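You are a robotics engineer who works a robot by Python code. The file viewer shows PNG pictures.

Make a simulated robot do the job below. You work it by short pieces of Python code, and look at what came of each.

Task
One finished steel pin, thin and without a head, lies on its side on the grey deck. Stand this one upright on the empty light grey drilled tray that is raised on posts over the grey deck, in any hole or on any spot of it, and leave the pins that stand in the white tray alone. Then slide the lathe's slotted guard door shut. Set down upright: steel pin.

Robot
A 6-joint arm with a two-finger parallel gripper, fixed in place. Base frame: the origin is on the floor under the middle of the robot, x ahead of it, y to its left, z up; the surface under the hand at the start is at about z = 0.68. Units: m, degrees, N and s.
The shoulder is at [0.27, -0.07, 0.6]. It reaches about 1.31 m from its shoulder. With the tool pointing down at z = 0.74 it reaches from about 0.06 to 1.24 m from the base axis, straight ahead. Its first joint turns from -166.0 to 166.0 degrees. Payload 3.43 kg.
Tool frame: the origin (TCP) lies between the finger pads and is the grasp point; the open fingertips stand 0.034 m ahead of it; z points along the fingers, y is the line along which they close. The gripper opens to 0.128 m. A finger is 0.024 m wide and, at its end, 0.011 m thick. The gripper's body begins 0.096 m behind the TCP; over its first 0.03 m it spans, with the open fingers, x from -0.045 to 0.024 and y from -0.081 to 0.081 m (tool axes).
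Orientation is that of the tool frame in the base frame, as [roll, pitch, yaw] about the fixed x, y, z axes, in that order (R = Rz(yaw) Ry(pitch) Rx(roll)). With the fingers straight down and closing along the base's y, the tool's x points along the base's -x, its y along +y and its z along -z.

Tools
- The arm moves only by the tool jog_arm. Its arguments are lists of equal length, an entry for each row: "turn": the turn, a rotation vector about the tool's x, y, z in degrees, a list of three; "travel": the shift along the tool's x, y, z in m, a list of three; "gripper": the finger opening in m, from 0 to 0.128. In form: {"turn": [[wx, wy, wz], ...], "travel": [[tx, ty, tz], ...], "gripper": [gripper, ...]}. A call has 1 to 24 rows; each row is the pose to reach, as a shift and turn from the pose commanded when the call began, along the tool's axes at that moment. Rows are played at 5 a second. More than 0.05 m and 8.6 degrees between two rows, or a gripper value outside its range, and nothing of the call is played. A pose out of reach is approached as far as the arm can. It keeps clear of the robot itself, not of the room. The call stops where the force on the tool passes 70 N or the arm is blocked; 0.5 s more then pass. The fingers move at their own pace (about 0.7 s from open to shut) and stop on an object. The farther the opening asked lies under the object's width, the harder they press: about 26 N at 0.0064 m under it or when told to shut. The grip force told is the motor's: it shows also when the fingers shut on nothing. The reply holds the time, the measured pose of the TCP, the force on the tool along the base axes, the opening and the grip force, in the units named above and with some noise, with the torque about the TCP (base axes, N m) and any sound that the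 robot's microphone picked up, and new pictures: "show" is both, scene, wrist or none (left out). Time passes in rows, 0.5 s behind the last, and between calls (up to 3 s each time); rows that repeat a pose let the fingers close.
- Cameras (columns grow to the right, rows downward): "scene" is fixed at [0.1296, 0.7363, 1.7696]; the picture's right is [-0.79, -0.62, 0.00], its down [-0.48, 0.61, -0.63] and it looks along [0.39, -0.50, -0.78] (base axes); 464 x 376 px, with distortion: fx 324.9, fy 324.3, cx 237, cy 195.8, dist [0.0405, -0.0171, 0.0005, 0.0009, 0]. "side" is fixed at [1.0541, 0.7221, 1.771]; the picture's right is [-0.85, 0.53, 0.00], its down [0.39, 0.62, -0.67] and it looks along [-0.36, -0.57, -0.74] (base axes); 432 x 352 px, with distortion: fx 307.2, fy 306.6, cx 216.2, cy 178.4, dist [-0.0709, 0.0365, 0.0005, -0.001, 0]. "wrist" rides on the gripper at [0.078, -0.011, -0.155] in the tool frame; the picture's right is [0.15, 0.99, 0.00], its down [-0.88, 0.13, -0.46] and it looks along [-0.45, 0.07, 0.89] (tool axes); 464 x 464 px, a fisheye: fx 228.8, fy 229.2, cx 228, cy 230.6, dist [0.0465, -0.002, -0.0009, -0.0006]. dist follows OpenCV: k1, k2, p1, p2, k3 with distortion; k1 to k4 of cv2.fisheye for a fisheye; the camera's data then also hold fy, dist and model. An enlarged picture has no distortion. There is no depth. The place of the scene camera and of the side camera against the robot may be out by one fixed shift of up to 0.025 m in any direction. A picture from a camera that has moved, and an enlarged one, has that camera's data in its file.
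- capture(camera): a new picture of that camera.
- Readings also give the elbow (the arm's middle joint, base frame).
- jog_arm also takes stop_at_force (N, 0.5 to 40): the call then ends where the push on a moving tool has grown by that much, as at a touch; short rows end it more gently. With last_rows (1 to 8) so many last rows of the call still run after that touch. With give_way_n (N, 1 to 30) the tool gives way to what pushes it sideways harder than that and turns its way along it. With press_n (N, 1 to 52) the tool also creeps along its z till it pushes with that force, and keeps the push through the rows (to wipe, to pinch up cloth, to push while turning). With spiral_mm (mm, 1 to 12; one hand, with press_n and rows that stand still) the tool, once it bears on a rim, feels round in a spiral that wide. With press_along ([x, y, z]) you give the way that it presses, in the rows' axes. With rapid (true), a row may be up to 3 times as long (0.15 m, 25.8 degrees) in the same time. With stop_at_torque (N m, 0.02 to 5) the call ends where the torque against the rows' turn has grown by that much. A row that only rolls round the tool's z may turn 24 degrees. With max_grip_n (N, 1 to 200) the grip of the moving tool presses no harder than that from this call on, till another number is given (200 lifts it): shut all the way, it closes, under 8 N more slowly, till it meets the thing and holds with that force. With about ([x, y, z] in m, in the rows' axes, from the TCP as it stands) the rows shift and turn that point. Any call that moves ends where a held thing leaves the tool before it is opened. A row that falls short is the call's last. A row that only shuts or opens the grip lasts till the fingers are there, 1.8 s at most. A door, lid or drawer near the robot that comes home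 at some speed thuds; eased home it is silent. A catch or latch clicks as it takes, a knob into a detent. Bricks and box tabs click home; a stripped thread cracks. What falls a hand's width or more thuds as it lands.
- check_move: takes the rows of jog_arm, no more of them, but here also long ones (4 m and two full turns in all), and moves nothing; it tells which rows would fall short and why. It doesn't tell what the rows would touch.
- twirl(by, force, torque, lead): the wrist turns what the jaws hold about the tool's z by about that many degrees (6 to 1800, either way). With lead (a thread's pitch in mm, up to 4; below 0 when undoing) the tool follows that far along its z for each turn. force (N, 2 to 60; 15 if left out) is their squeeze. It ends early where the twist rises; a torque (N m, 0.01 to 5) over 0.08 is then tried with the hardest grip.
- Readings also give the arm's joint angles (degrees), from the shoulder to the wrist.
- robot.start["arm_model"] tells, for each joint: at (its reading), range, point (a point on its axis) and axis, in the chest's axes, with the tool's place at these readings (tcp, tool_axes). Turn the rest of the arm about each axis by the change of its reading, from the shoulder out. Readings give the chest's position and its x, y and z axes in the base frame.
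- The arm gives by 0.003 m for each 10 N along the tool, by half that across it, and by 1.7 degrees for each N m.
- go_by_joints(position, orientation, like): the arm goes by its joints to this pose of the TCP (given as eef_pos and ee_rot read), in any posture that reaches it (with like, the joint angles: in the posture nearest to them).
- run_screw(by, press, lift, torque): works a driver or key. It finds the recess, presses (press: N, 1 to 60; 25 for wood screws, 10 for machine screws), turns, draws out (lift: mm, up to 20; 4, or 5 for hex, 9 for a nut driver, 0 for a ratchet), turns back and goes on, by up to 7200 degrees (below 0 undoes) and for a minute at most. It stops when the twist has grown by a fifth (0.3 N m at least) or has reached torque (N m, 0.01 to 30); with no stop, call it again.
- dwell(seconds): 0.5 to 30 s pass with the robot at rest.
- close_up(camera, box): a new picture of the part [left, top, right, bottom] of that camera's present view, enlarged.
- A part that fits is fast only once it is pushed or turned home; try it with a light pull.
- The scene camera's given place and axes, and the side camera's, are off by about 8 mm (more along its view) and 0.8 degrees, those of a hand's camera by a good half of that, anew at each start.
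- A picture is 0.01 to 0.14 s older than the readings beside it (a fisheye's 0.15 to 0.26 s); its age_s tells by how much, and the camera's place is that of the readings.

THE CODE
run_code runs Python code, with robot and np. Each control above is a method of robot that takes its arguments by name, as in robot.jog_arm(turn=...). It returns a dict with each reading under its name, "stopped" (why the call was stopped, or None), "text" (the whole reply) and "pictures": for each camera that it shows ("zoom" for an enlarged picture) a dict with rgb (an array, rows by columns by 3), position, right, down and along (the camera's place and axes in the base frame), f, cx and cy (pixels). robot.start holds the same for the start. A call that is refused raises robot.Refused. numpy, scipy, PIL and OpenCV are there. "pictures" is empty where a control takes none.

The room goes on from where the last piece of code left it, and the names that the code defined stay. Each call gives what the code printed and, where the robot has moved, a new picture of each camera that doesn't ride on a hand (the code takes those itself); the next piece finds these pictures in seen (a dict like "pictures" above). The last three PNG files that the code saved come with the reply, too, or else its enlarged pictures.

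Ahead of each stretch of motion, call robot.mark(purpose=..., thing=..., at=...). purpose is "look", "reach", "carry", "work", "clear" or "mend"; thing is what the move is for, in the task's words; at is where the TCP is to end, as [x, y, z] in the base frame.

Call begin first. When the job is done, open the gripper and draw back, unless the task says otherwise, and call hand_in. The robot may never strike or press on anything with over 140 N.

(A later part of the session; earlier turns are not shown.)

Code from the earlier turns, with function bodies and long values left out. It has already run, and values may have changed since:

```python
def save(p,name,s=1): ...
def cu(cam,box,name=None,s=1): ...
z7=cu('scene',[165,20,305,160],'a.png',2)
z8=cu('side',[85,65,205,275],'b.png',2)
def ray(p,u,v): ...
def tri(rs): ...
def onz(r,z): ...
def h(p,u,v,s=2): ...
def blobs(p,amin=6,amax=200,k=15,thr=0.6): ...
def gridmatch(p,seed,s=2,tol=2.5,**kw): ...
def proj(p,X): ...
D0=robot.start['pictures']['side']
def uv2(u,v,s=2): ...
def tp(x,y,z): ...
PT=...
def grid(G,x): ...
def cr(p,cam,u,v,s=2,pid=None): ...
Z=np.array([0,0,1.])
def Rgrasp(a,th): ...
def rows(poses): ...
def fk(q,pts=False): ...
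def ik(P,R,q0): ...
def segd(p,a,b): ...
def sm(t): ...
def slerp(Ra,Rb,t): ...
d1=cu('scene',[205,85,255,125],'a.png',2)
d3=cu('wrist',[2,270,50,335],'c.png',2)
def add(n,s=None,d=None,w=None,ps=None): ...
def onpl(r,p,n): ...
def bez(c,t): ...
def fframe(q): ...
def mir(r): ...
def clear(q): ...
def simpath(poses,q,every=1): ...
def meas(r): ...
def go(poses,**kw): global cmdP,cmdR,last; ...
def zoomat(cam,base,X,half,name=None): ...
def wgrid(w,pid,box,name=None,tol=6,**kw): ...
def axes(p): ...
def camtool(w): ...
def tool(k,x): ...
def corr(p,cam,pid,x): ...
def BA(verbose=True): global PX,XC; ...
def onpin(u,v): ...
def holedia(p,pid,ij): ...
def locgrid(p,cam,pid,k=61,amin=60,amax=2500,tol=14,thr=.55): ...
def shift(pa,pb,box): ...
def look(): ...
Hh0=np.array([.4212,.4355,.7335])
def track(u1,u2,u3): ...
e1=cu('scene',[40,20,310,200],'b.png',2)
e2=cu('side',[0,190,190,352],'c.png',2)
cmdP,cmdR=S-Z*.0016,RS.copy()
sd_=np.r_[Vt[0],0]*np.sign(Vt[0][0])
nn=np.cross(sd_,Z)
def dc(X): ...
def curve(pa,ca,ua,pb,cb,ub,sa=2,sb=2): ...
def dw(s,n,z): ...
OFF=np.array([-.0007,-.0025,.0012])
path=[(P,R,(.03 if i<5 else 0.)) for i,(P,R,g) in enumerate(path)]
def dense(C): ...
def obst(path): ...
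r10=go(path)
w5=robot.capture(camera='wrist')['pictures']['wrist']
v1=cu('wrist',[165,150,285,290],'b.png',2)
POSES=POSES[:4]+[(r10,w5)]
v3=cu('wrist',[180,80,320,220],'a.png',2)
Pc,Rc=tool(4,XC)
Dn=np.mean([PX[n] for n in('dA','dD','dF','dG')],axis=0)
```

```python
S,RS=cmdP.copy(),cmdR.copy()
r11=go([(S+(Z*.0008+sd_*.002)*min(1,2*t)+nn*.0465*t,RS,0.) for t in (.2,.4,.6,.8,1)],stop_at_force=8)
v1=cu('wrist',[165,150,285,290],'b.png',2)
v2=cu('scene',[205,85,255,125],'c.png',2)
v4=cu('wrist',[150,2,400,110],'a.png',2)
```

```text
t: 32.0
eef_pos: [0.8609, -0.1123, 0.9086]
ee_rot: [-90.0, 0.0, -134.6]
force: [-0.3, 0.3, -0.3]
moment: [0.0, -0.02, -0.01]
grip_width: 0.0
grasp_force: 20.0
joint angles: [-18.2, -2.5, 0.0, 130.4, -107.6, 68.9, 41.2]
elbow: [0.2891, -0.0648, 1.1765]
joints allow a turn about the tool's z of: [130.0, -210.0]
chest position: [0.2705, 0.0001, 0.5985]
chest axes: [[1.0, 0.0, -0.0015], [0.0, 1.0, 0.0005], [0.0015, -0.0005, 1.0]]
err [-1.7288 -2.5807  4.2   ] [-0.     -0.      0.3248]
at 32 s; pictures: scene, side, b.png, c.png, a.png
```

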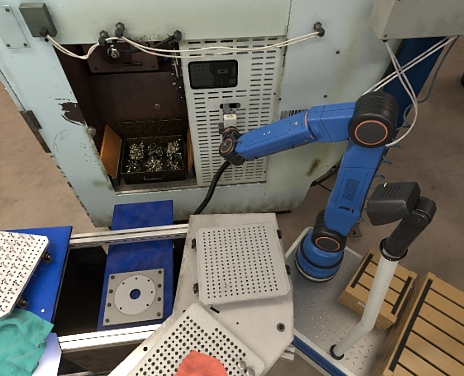

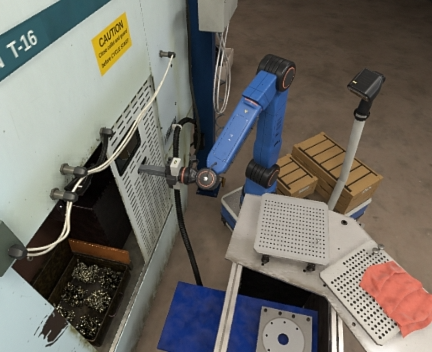

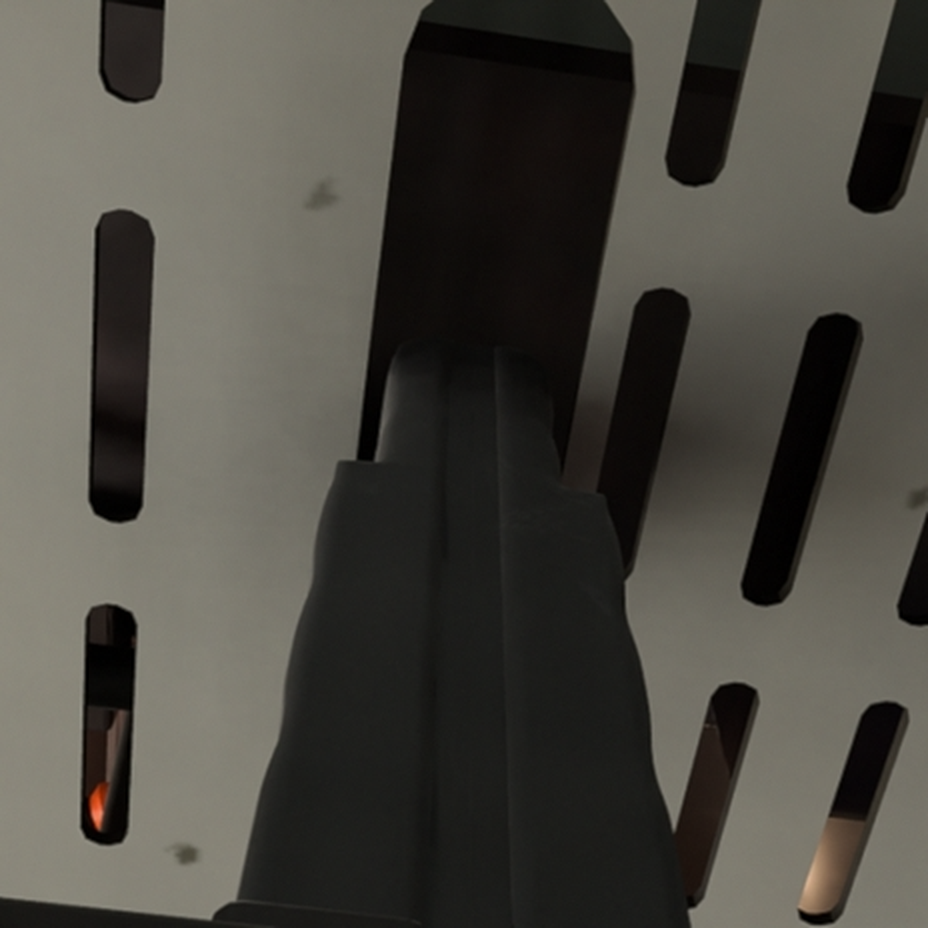

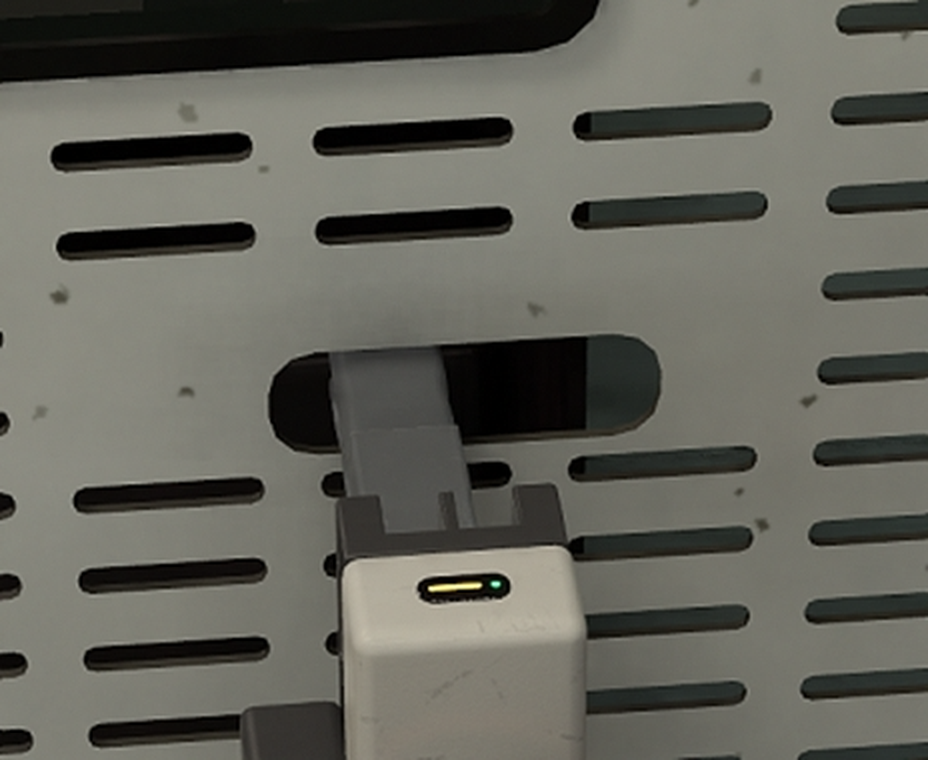

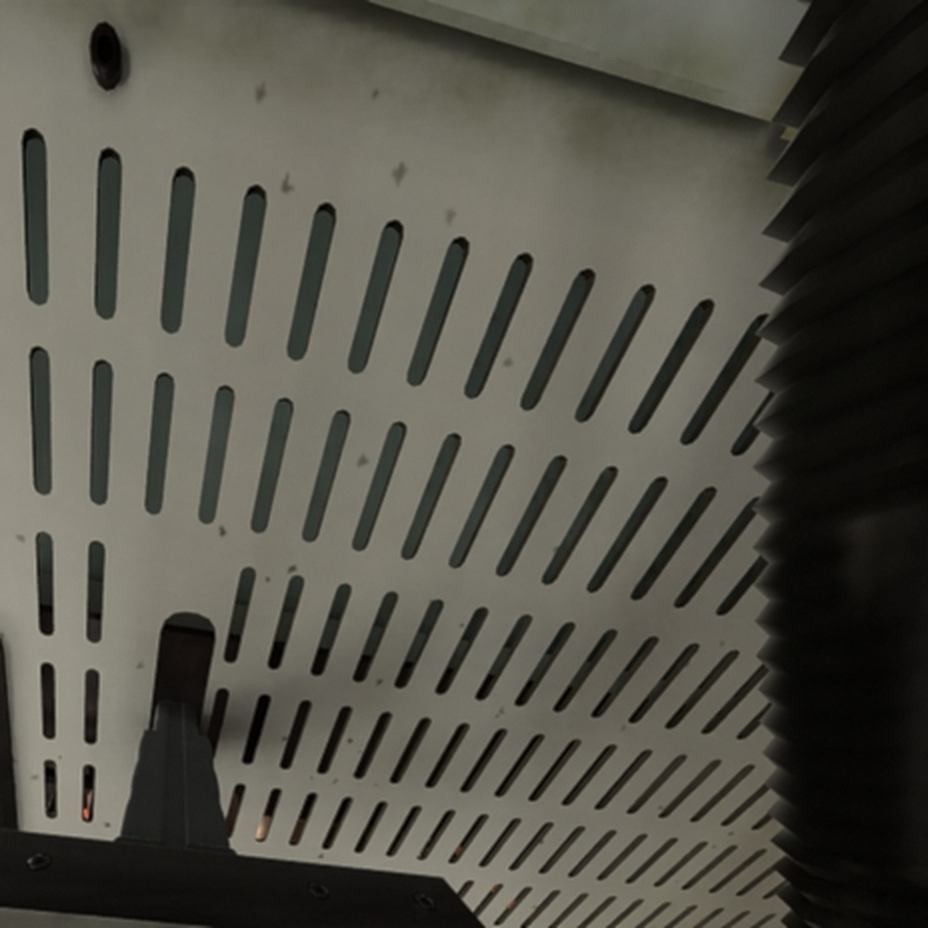

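```python
SL=sd_+nn*.002;SL/=np.linalg.norm(SL)
SD0=cmdP.copy()
path=[(SD0+SL*d,RS,0.) for d in np.arange(1,10)*.04]
print(robot.check_move(**rows(path+[(SD0+SL*.45,RS,0.)]))['text']);obst(path+[(SD0+SL*.45,RS,0.)])
robot.mark(purpose='work',thing="lathe's slotted guard door",at=(SD0+OFF+SL*.42).tolist())
r12=go(path,stop_at_force=35)
e3=cu('scene',[40,20,310,200],'b.png',2)
e4=cu('side',[0,140,200,352],'c.png',2)
v1=cu('wrist',[165,150,285,290],'a.png',2)
```

```text
every row is in reach
minz 0.8044000000000001 hose 0.08216110130167108 leads 0.16887726459871175 n 0.021130175094076102
t: 46.9
eef_pos: [1.1134, 0.1427, 0.908]
ee_rot: [-90.0, -0.1, -135.1]
force: [-3.3, -4.1, 1.8]
moment: [-0.01, -0.05, -0.08]
grip_width: 0.0
grasp_force: 20.5
joint angles: [-30.4, 28.5, 0.0, 87.1, -96.4, 77.0, 26.4]
elbow: [0.5391, 0.0904, 1.082]
joints allow a turn about the tool's z of: [140.0, -200.0]
chest position: [0.2707, 0.0005, 0.5984]
chest axes: [[1.0, -0.0001, -0.0017], [0.0001, 1.0, -0.0003], [0.0017, 0.0003, 1.0]]
err [-3.9624 -1.9638  3.6   ] [-0.0707  0.0707 -0.1752]
at 47 s; pictures: scene, side, b.png, c.png, a.png
```

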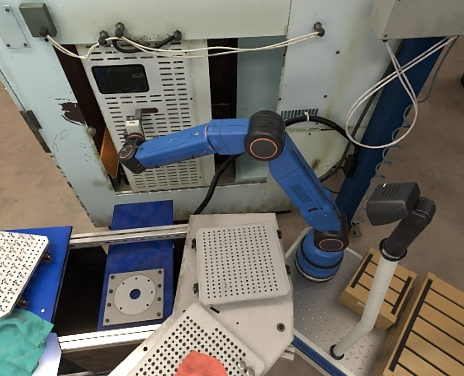

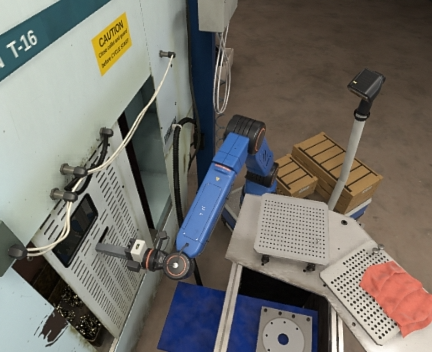

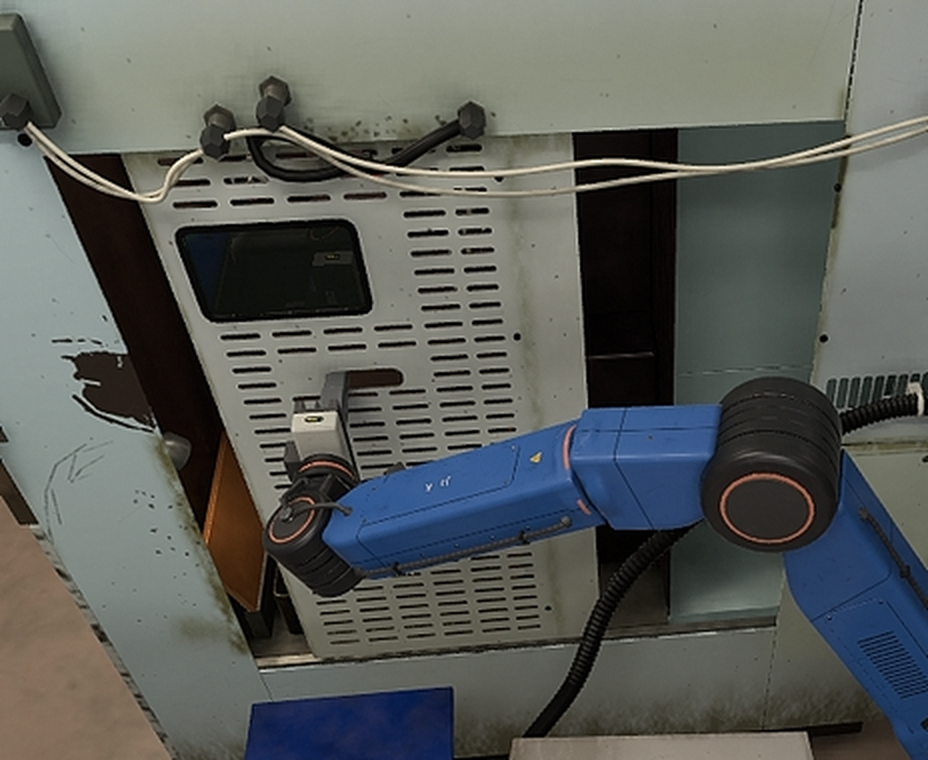

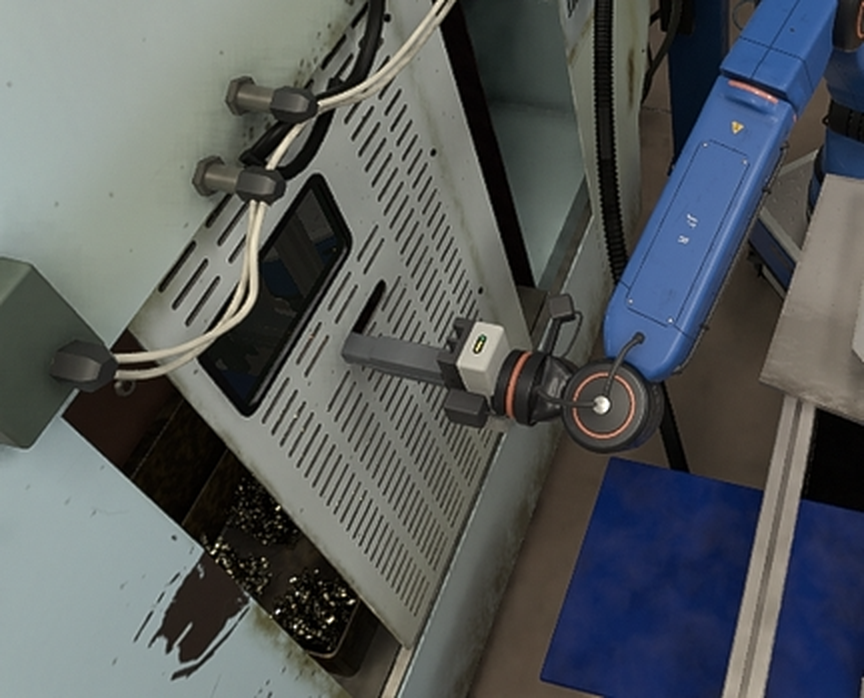

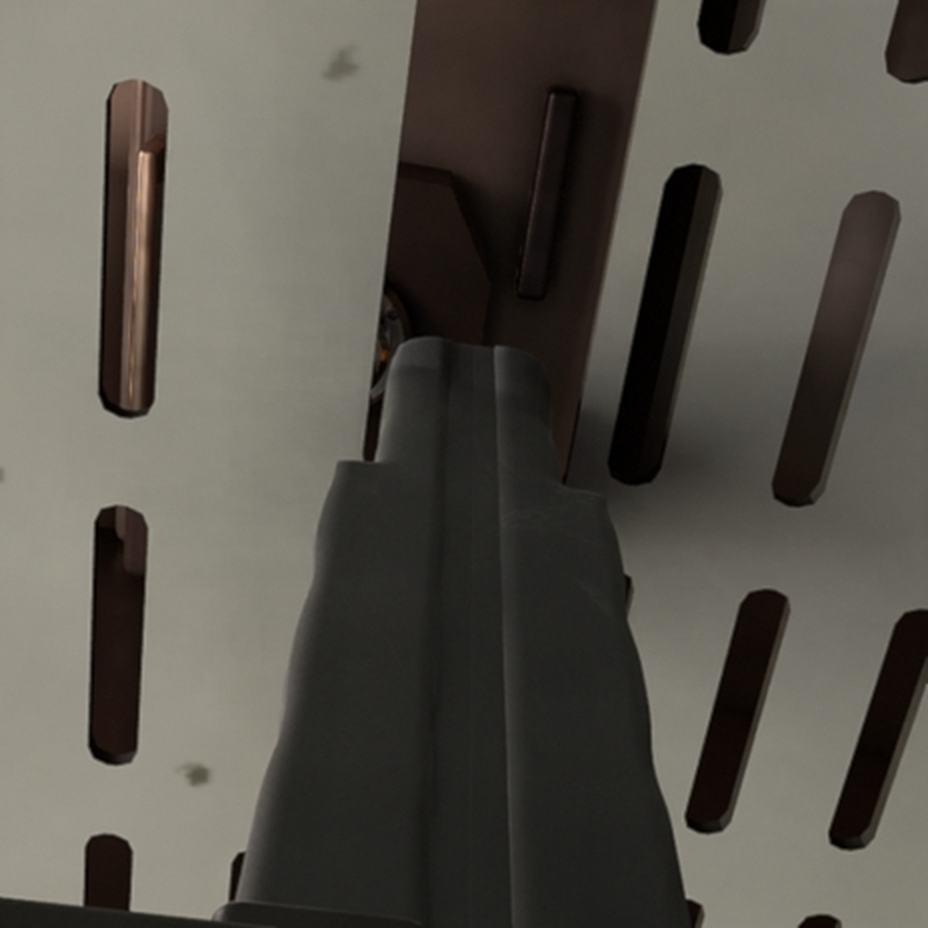

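```python
g_top=dc(onpl(cr(e3,'scene',121,154),Dn,nn));print('lead edge',g_top,dc(tri([cr(e3,'scene',121,154),cr(e4,'side',129,329)])[0]),'jamb',.6118)
gap=.6118-g_top[0];print(gap)
S=cmdP.copy()
ds=list(np.linspace(0,gap-.012,4)[1:])+list(gap-.012+np.arange(1,21)*.002)
r13=go([(S+SL*d,RS,0.) for d in ds],stop_at_force=12)
print((np.array(r13['eef_pos'])-r12['eef_pos'])@SL)
e5=cu('scene',[40,20,310,200],'b.png',2)
e6=cu('side',[0,140,200,352],'c.png',2)
```

```text
lead edge [0.5439 0.0054 1.1903] [0.5455 0.0042 1.1884] jamb 0.6118
0.06785082987273572
t: 52.7
eef_pos: [1.1734, 0.2002, 0.9079]
ee_rot: [-90.1, 0.0, -135.3]
force: [-2.9, -1.0, -0.2]
moment: [-0.01, 0.03, -0.04]
grip_width: 0.0
grasp_force: 20.4
joint angles: [-31.7, 36.6, 0.0, 72.9, -94.2, 77.8, 19.9]
elbow: [0.5933, 0.1276, 1.0324]
joints allow a turn about the tool's z of: [150.0, -190.0]
chest position: [0.2708, 0.0015, 0.598]
chest axes: [[1.0, 0.0001, -0.002], [-0.0001, 1.0, -0.0007], [0.002, 0.0007, 1.0]]
heard: thud
stopped in row 18: the force on the tool changed by as much as was asked; the commanded pose now lies on the row's line, as far along as the tool got
err [-11.7858 -12.1939   3.5   ] [ 0.0708  0.0706 -0.3752]
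0.08308624388201322
at 53 s; pictures: scene, side, b.png, c.png
```

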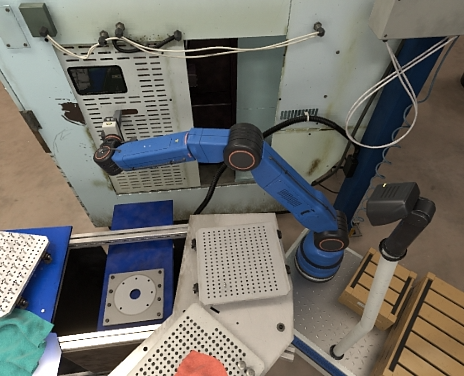

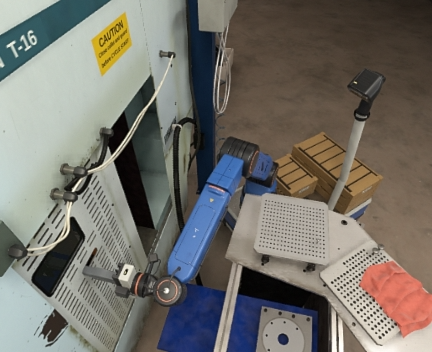

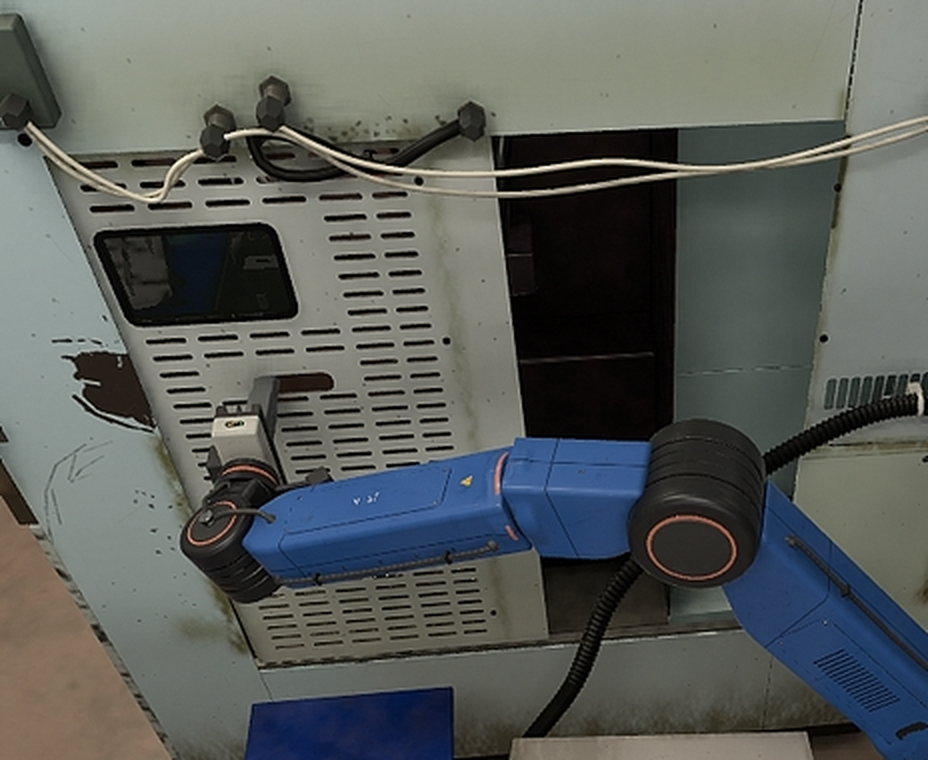

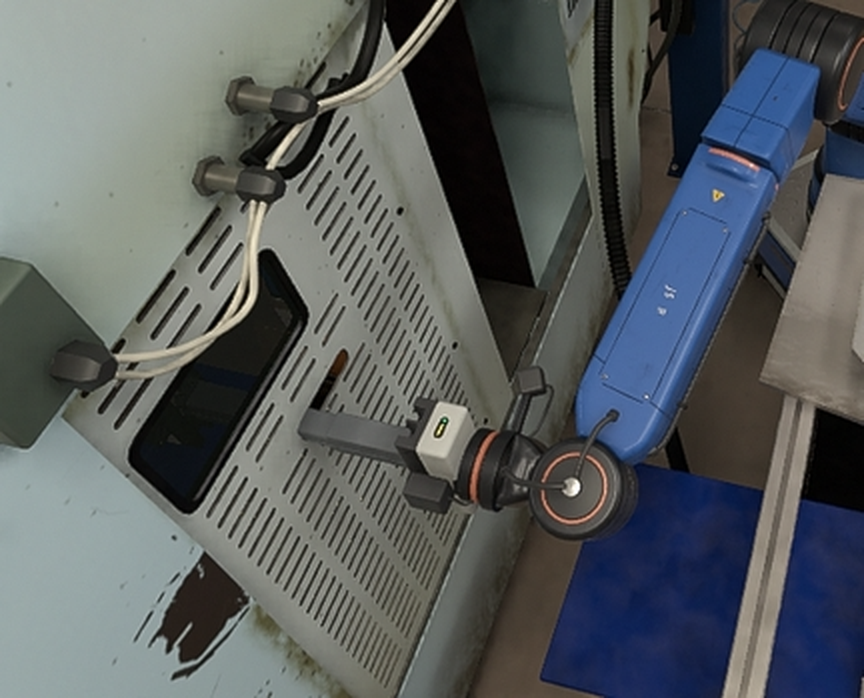

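```python
j0=cu('scene',[45,40,145,200],'a.png',2)
cmdP,cmdR=S+SL*.083,RS.copy();S=cmdP.copy()
steps=[(.004,.001,0),(.006,.008,0),(.007,.022,0),(.007,.045,0),(.007,.075,0),(.007,.105,.128),(.007,.13,.128),(.007,.147,.128),(.007,.155,.128)]
path=[(S-SL*s-nn*n,RS,g) for s,n,g in steps]
obst(path)
robot.mark(purpose='clear',thing="lathe's slotted guard door",at=(path[-1][0]+OFF).tolist())
r14=go(path)
j1=cu('scene',[45,40,145,200],'a.png',2)
print(shift(j0,j1,(330,110,700,270)))
u3=zoomat('side',D0,Hh0+Z*.02,20,'b.png')
save(robot.capture(camera='wrist')['pictures']['wrist'],'c.png',2)
```

```text
minz 0.8044000000000001 hose 0.37841485374746914 leads 0.22952582667871343 n 0.020108175138075907
t: 55.6
eef_pos: [1.0591, 0.3041, 0.9099]
ee_rot: [-89.9, -0.1, -134.8]
force: [0.2, 0.2, 0.0]
moment: [-0.01, -0.02, 0.02]
grip_width: 0.1282
grasp_force: 0.1
joint angles: [-42.1, 33.2, 0.0, 78.8, -91.3, 87.2, 22.1]
elbow: [0.5286, 0.1643, 1.0506]
joints allow a turn about the tool's z of: [150.0, -190.0]
chest position: [0.2706, 0.0016, 0.598]
chest axes: [[1.0, 0.0, -0.0019], [-0.0001, 1.0, -0.001], [0.0019, 0.001, 1.0]]
err [-2.2943 -3.7246  5.5   ] [-0.1414 -0.0003  0.1249]
(array([0., 0.]), 0.9989504218101501)
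at 56 s; pictures: scene, side, a.png, b.png, c.png
```

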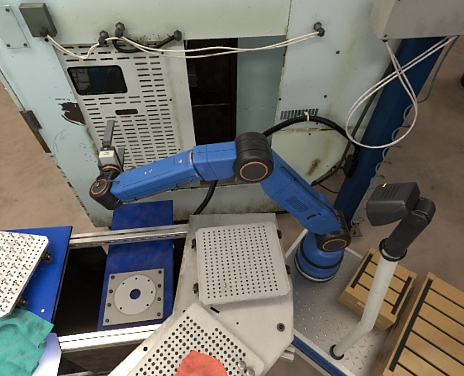

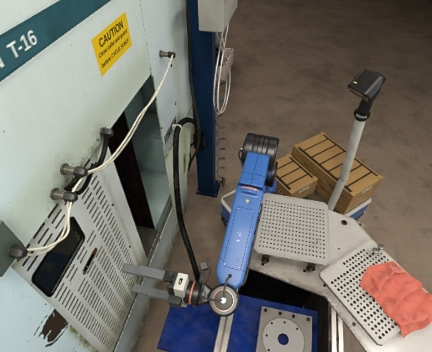

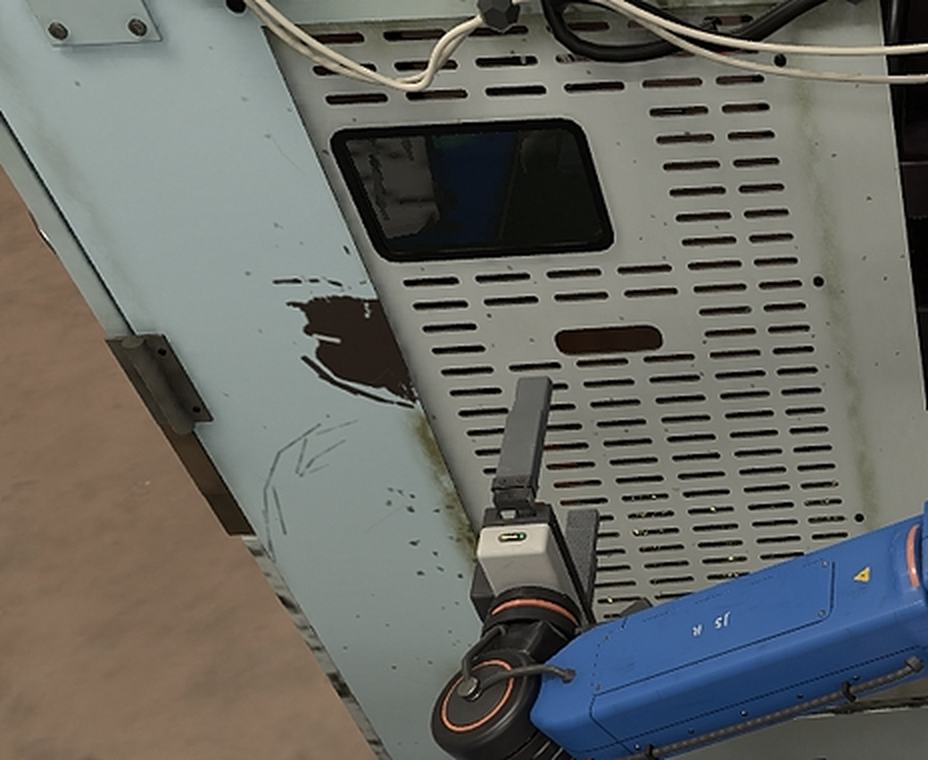

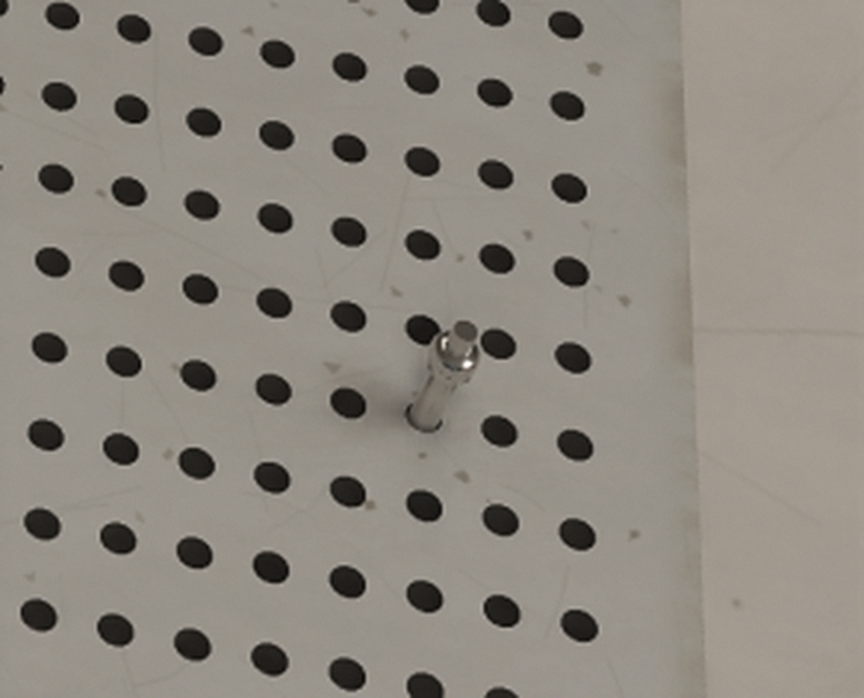

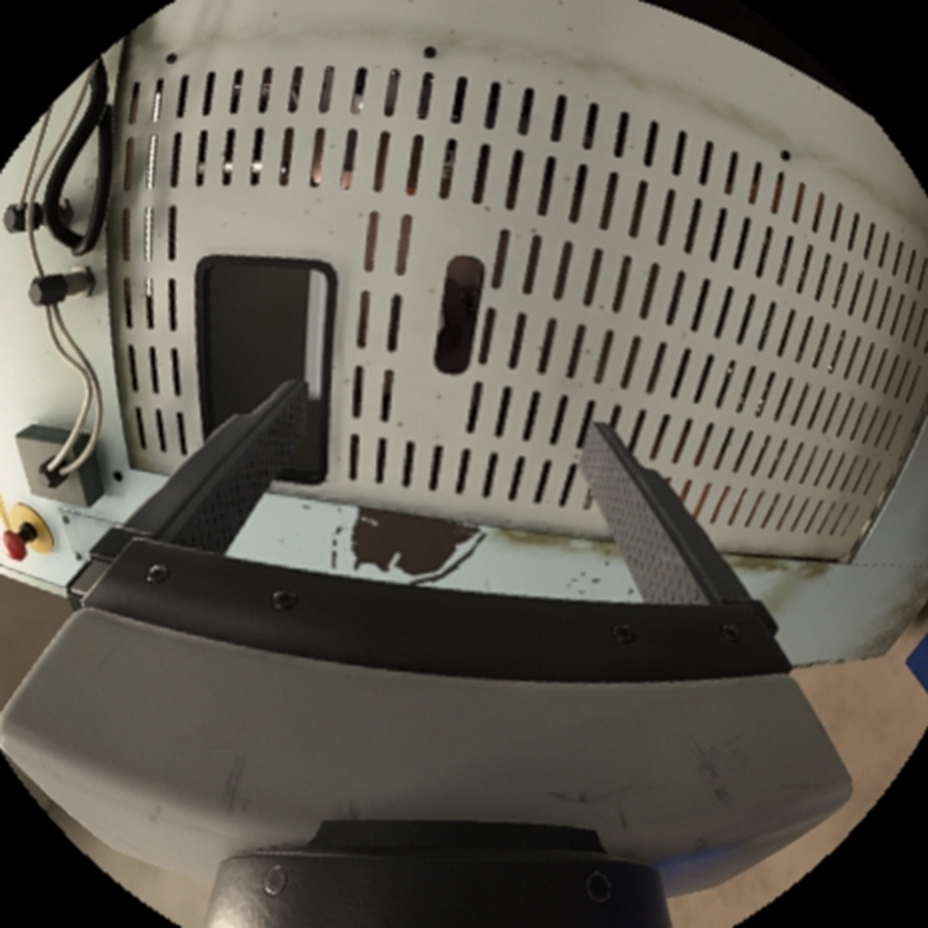

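Request:
hand_in()

```text
Handed in.
```

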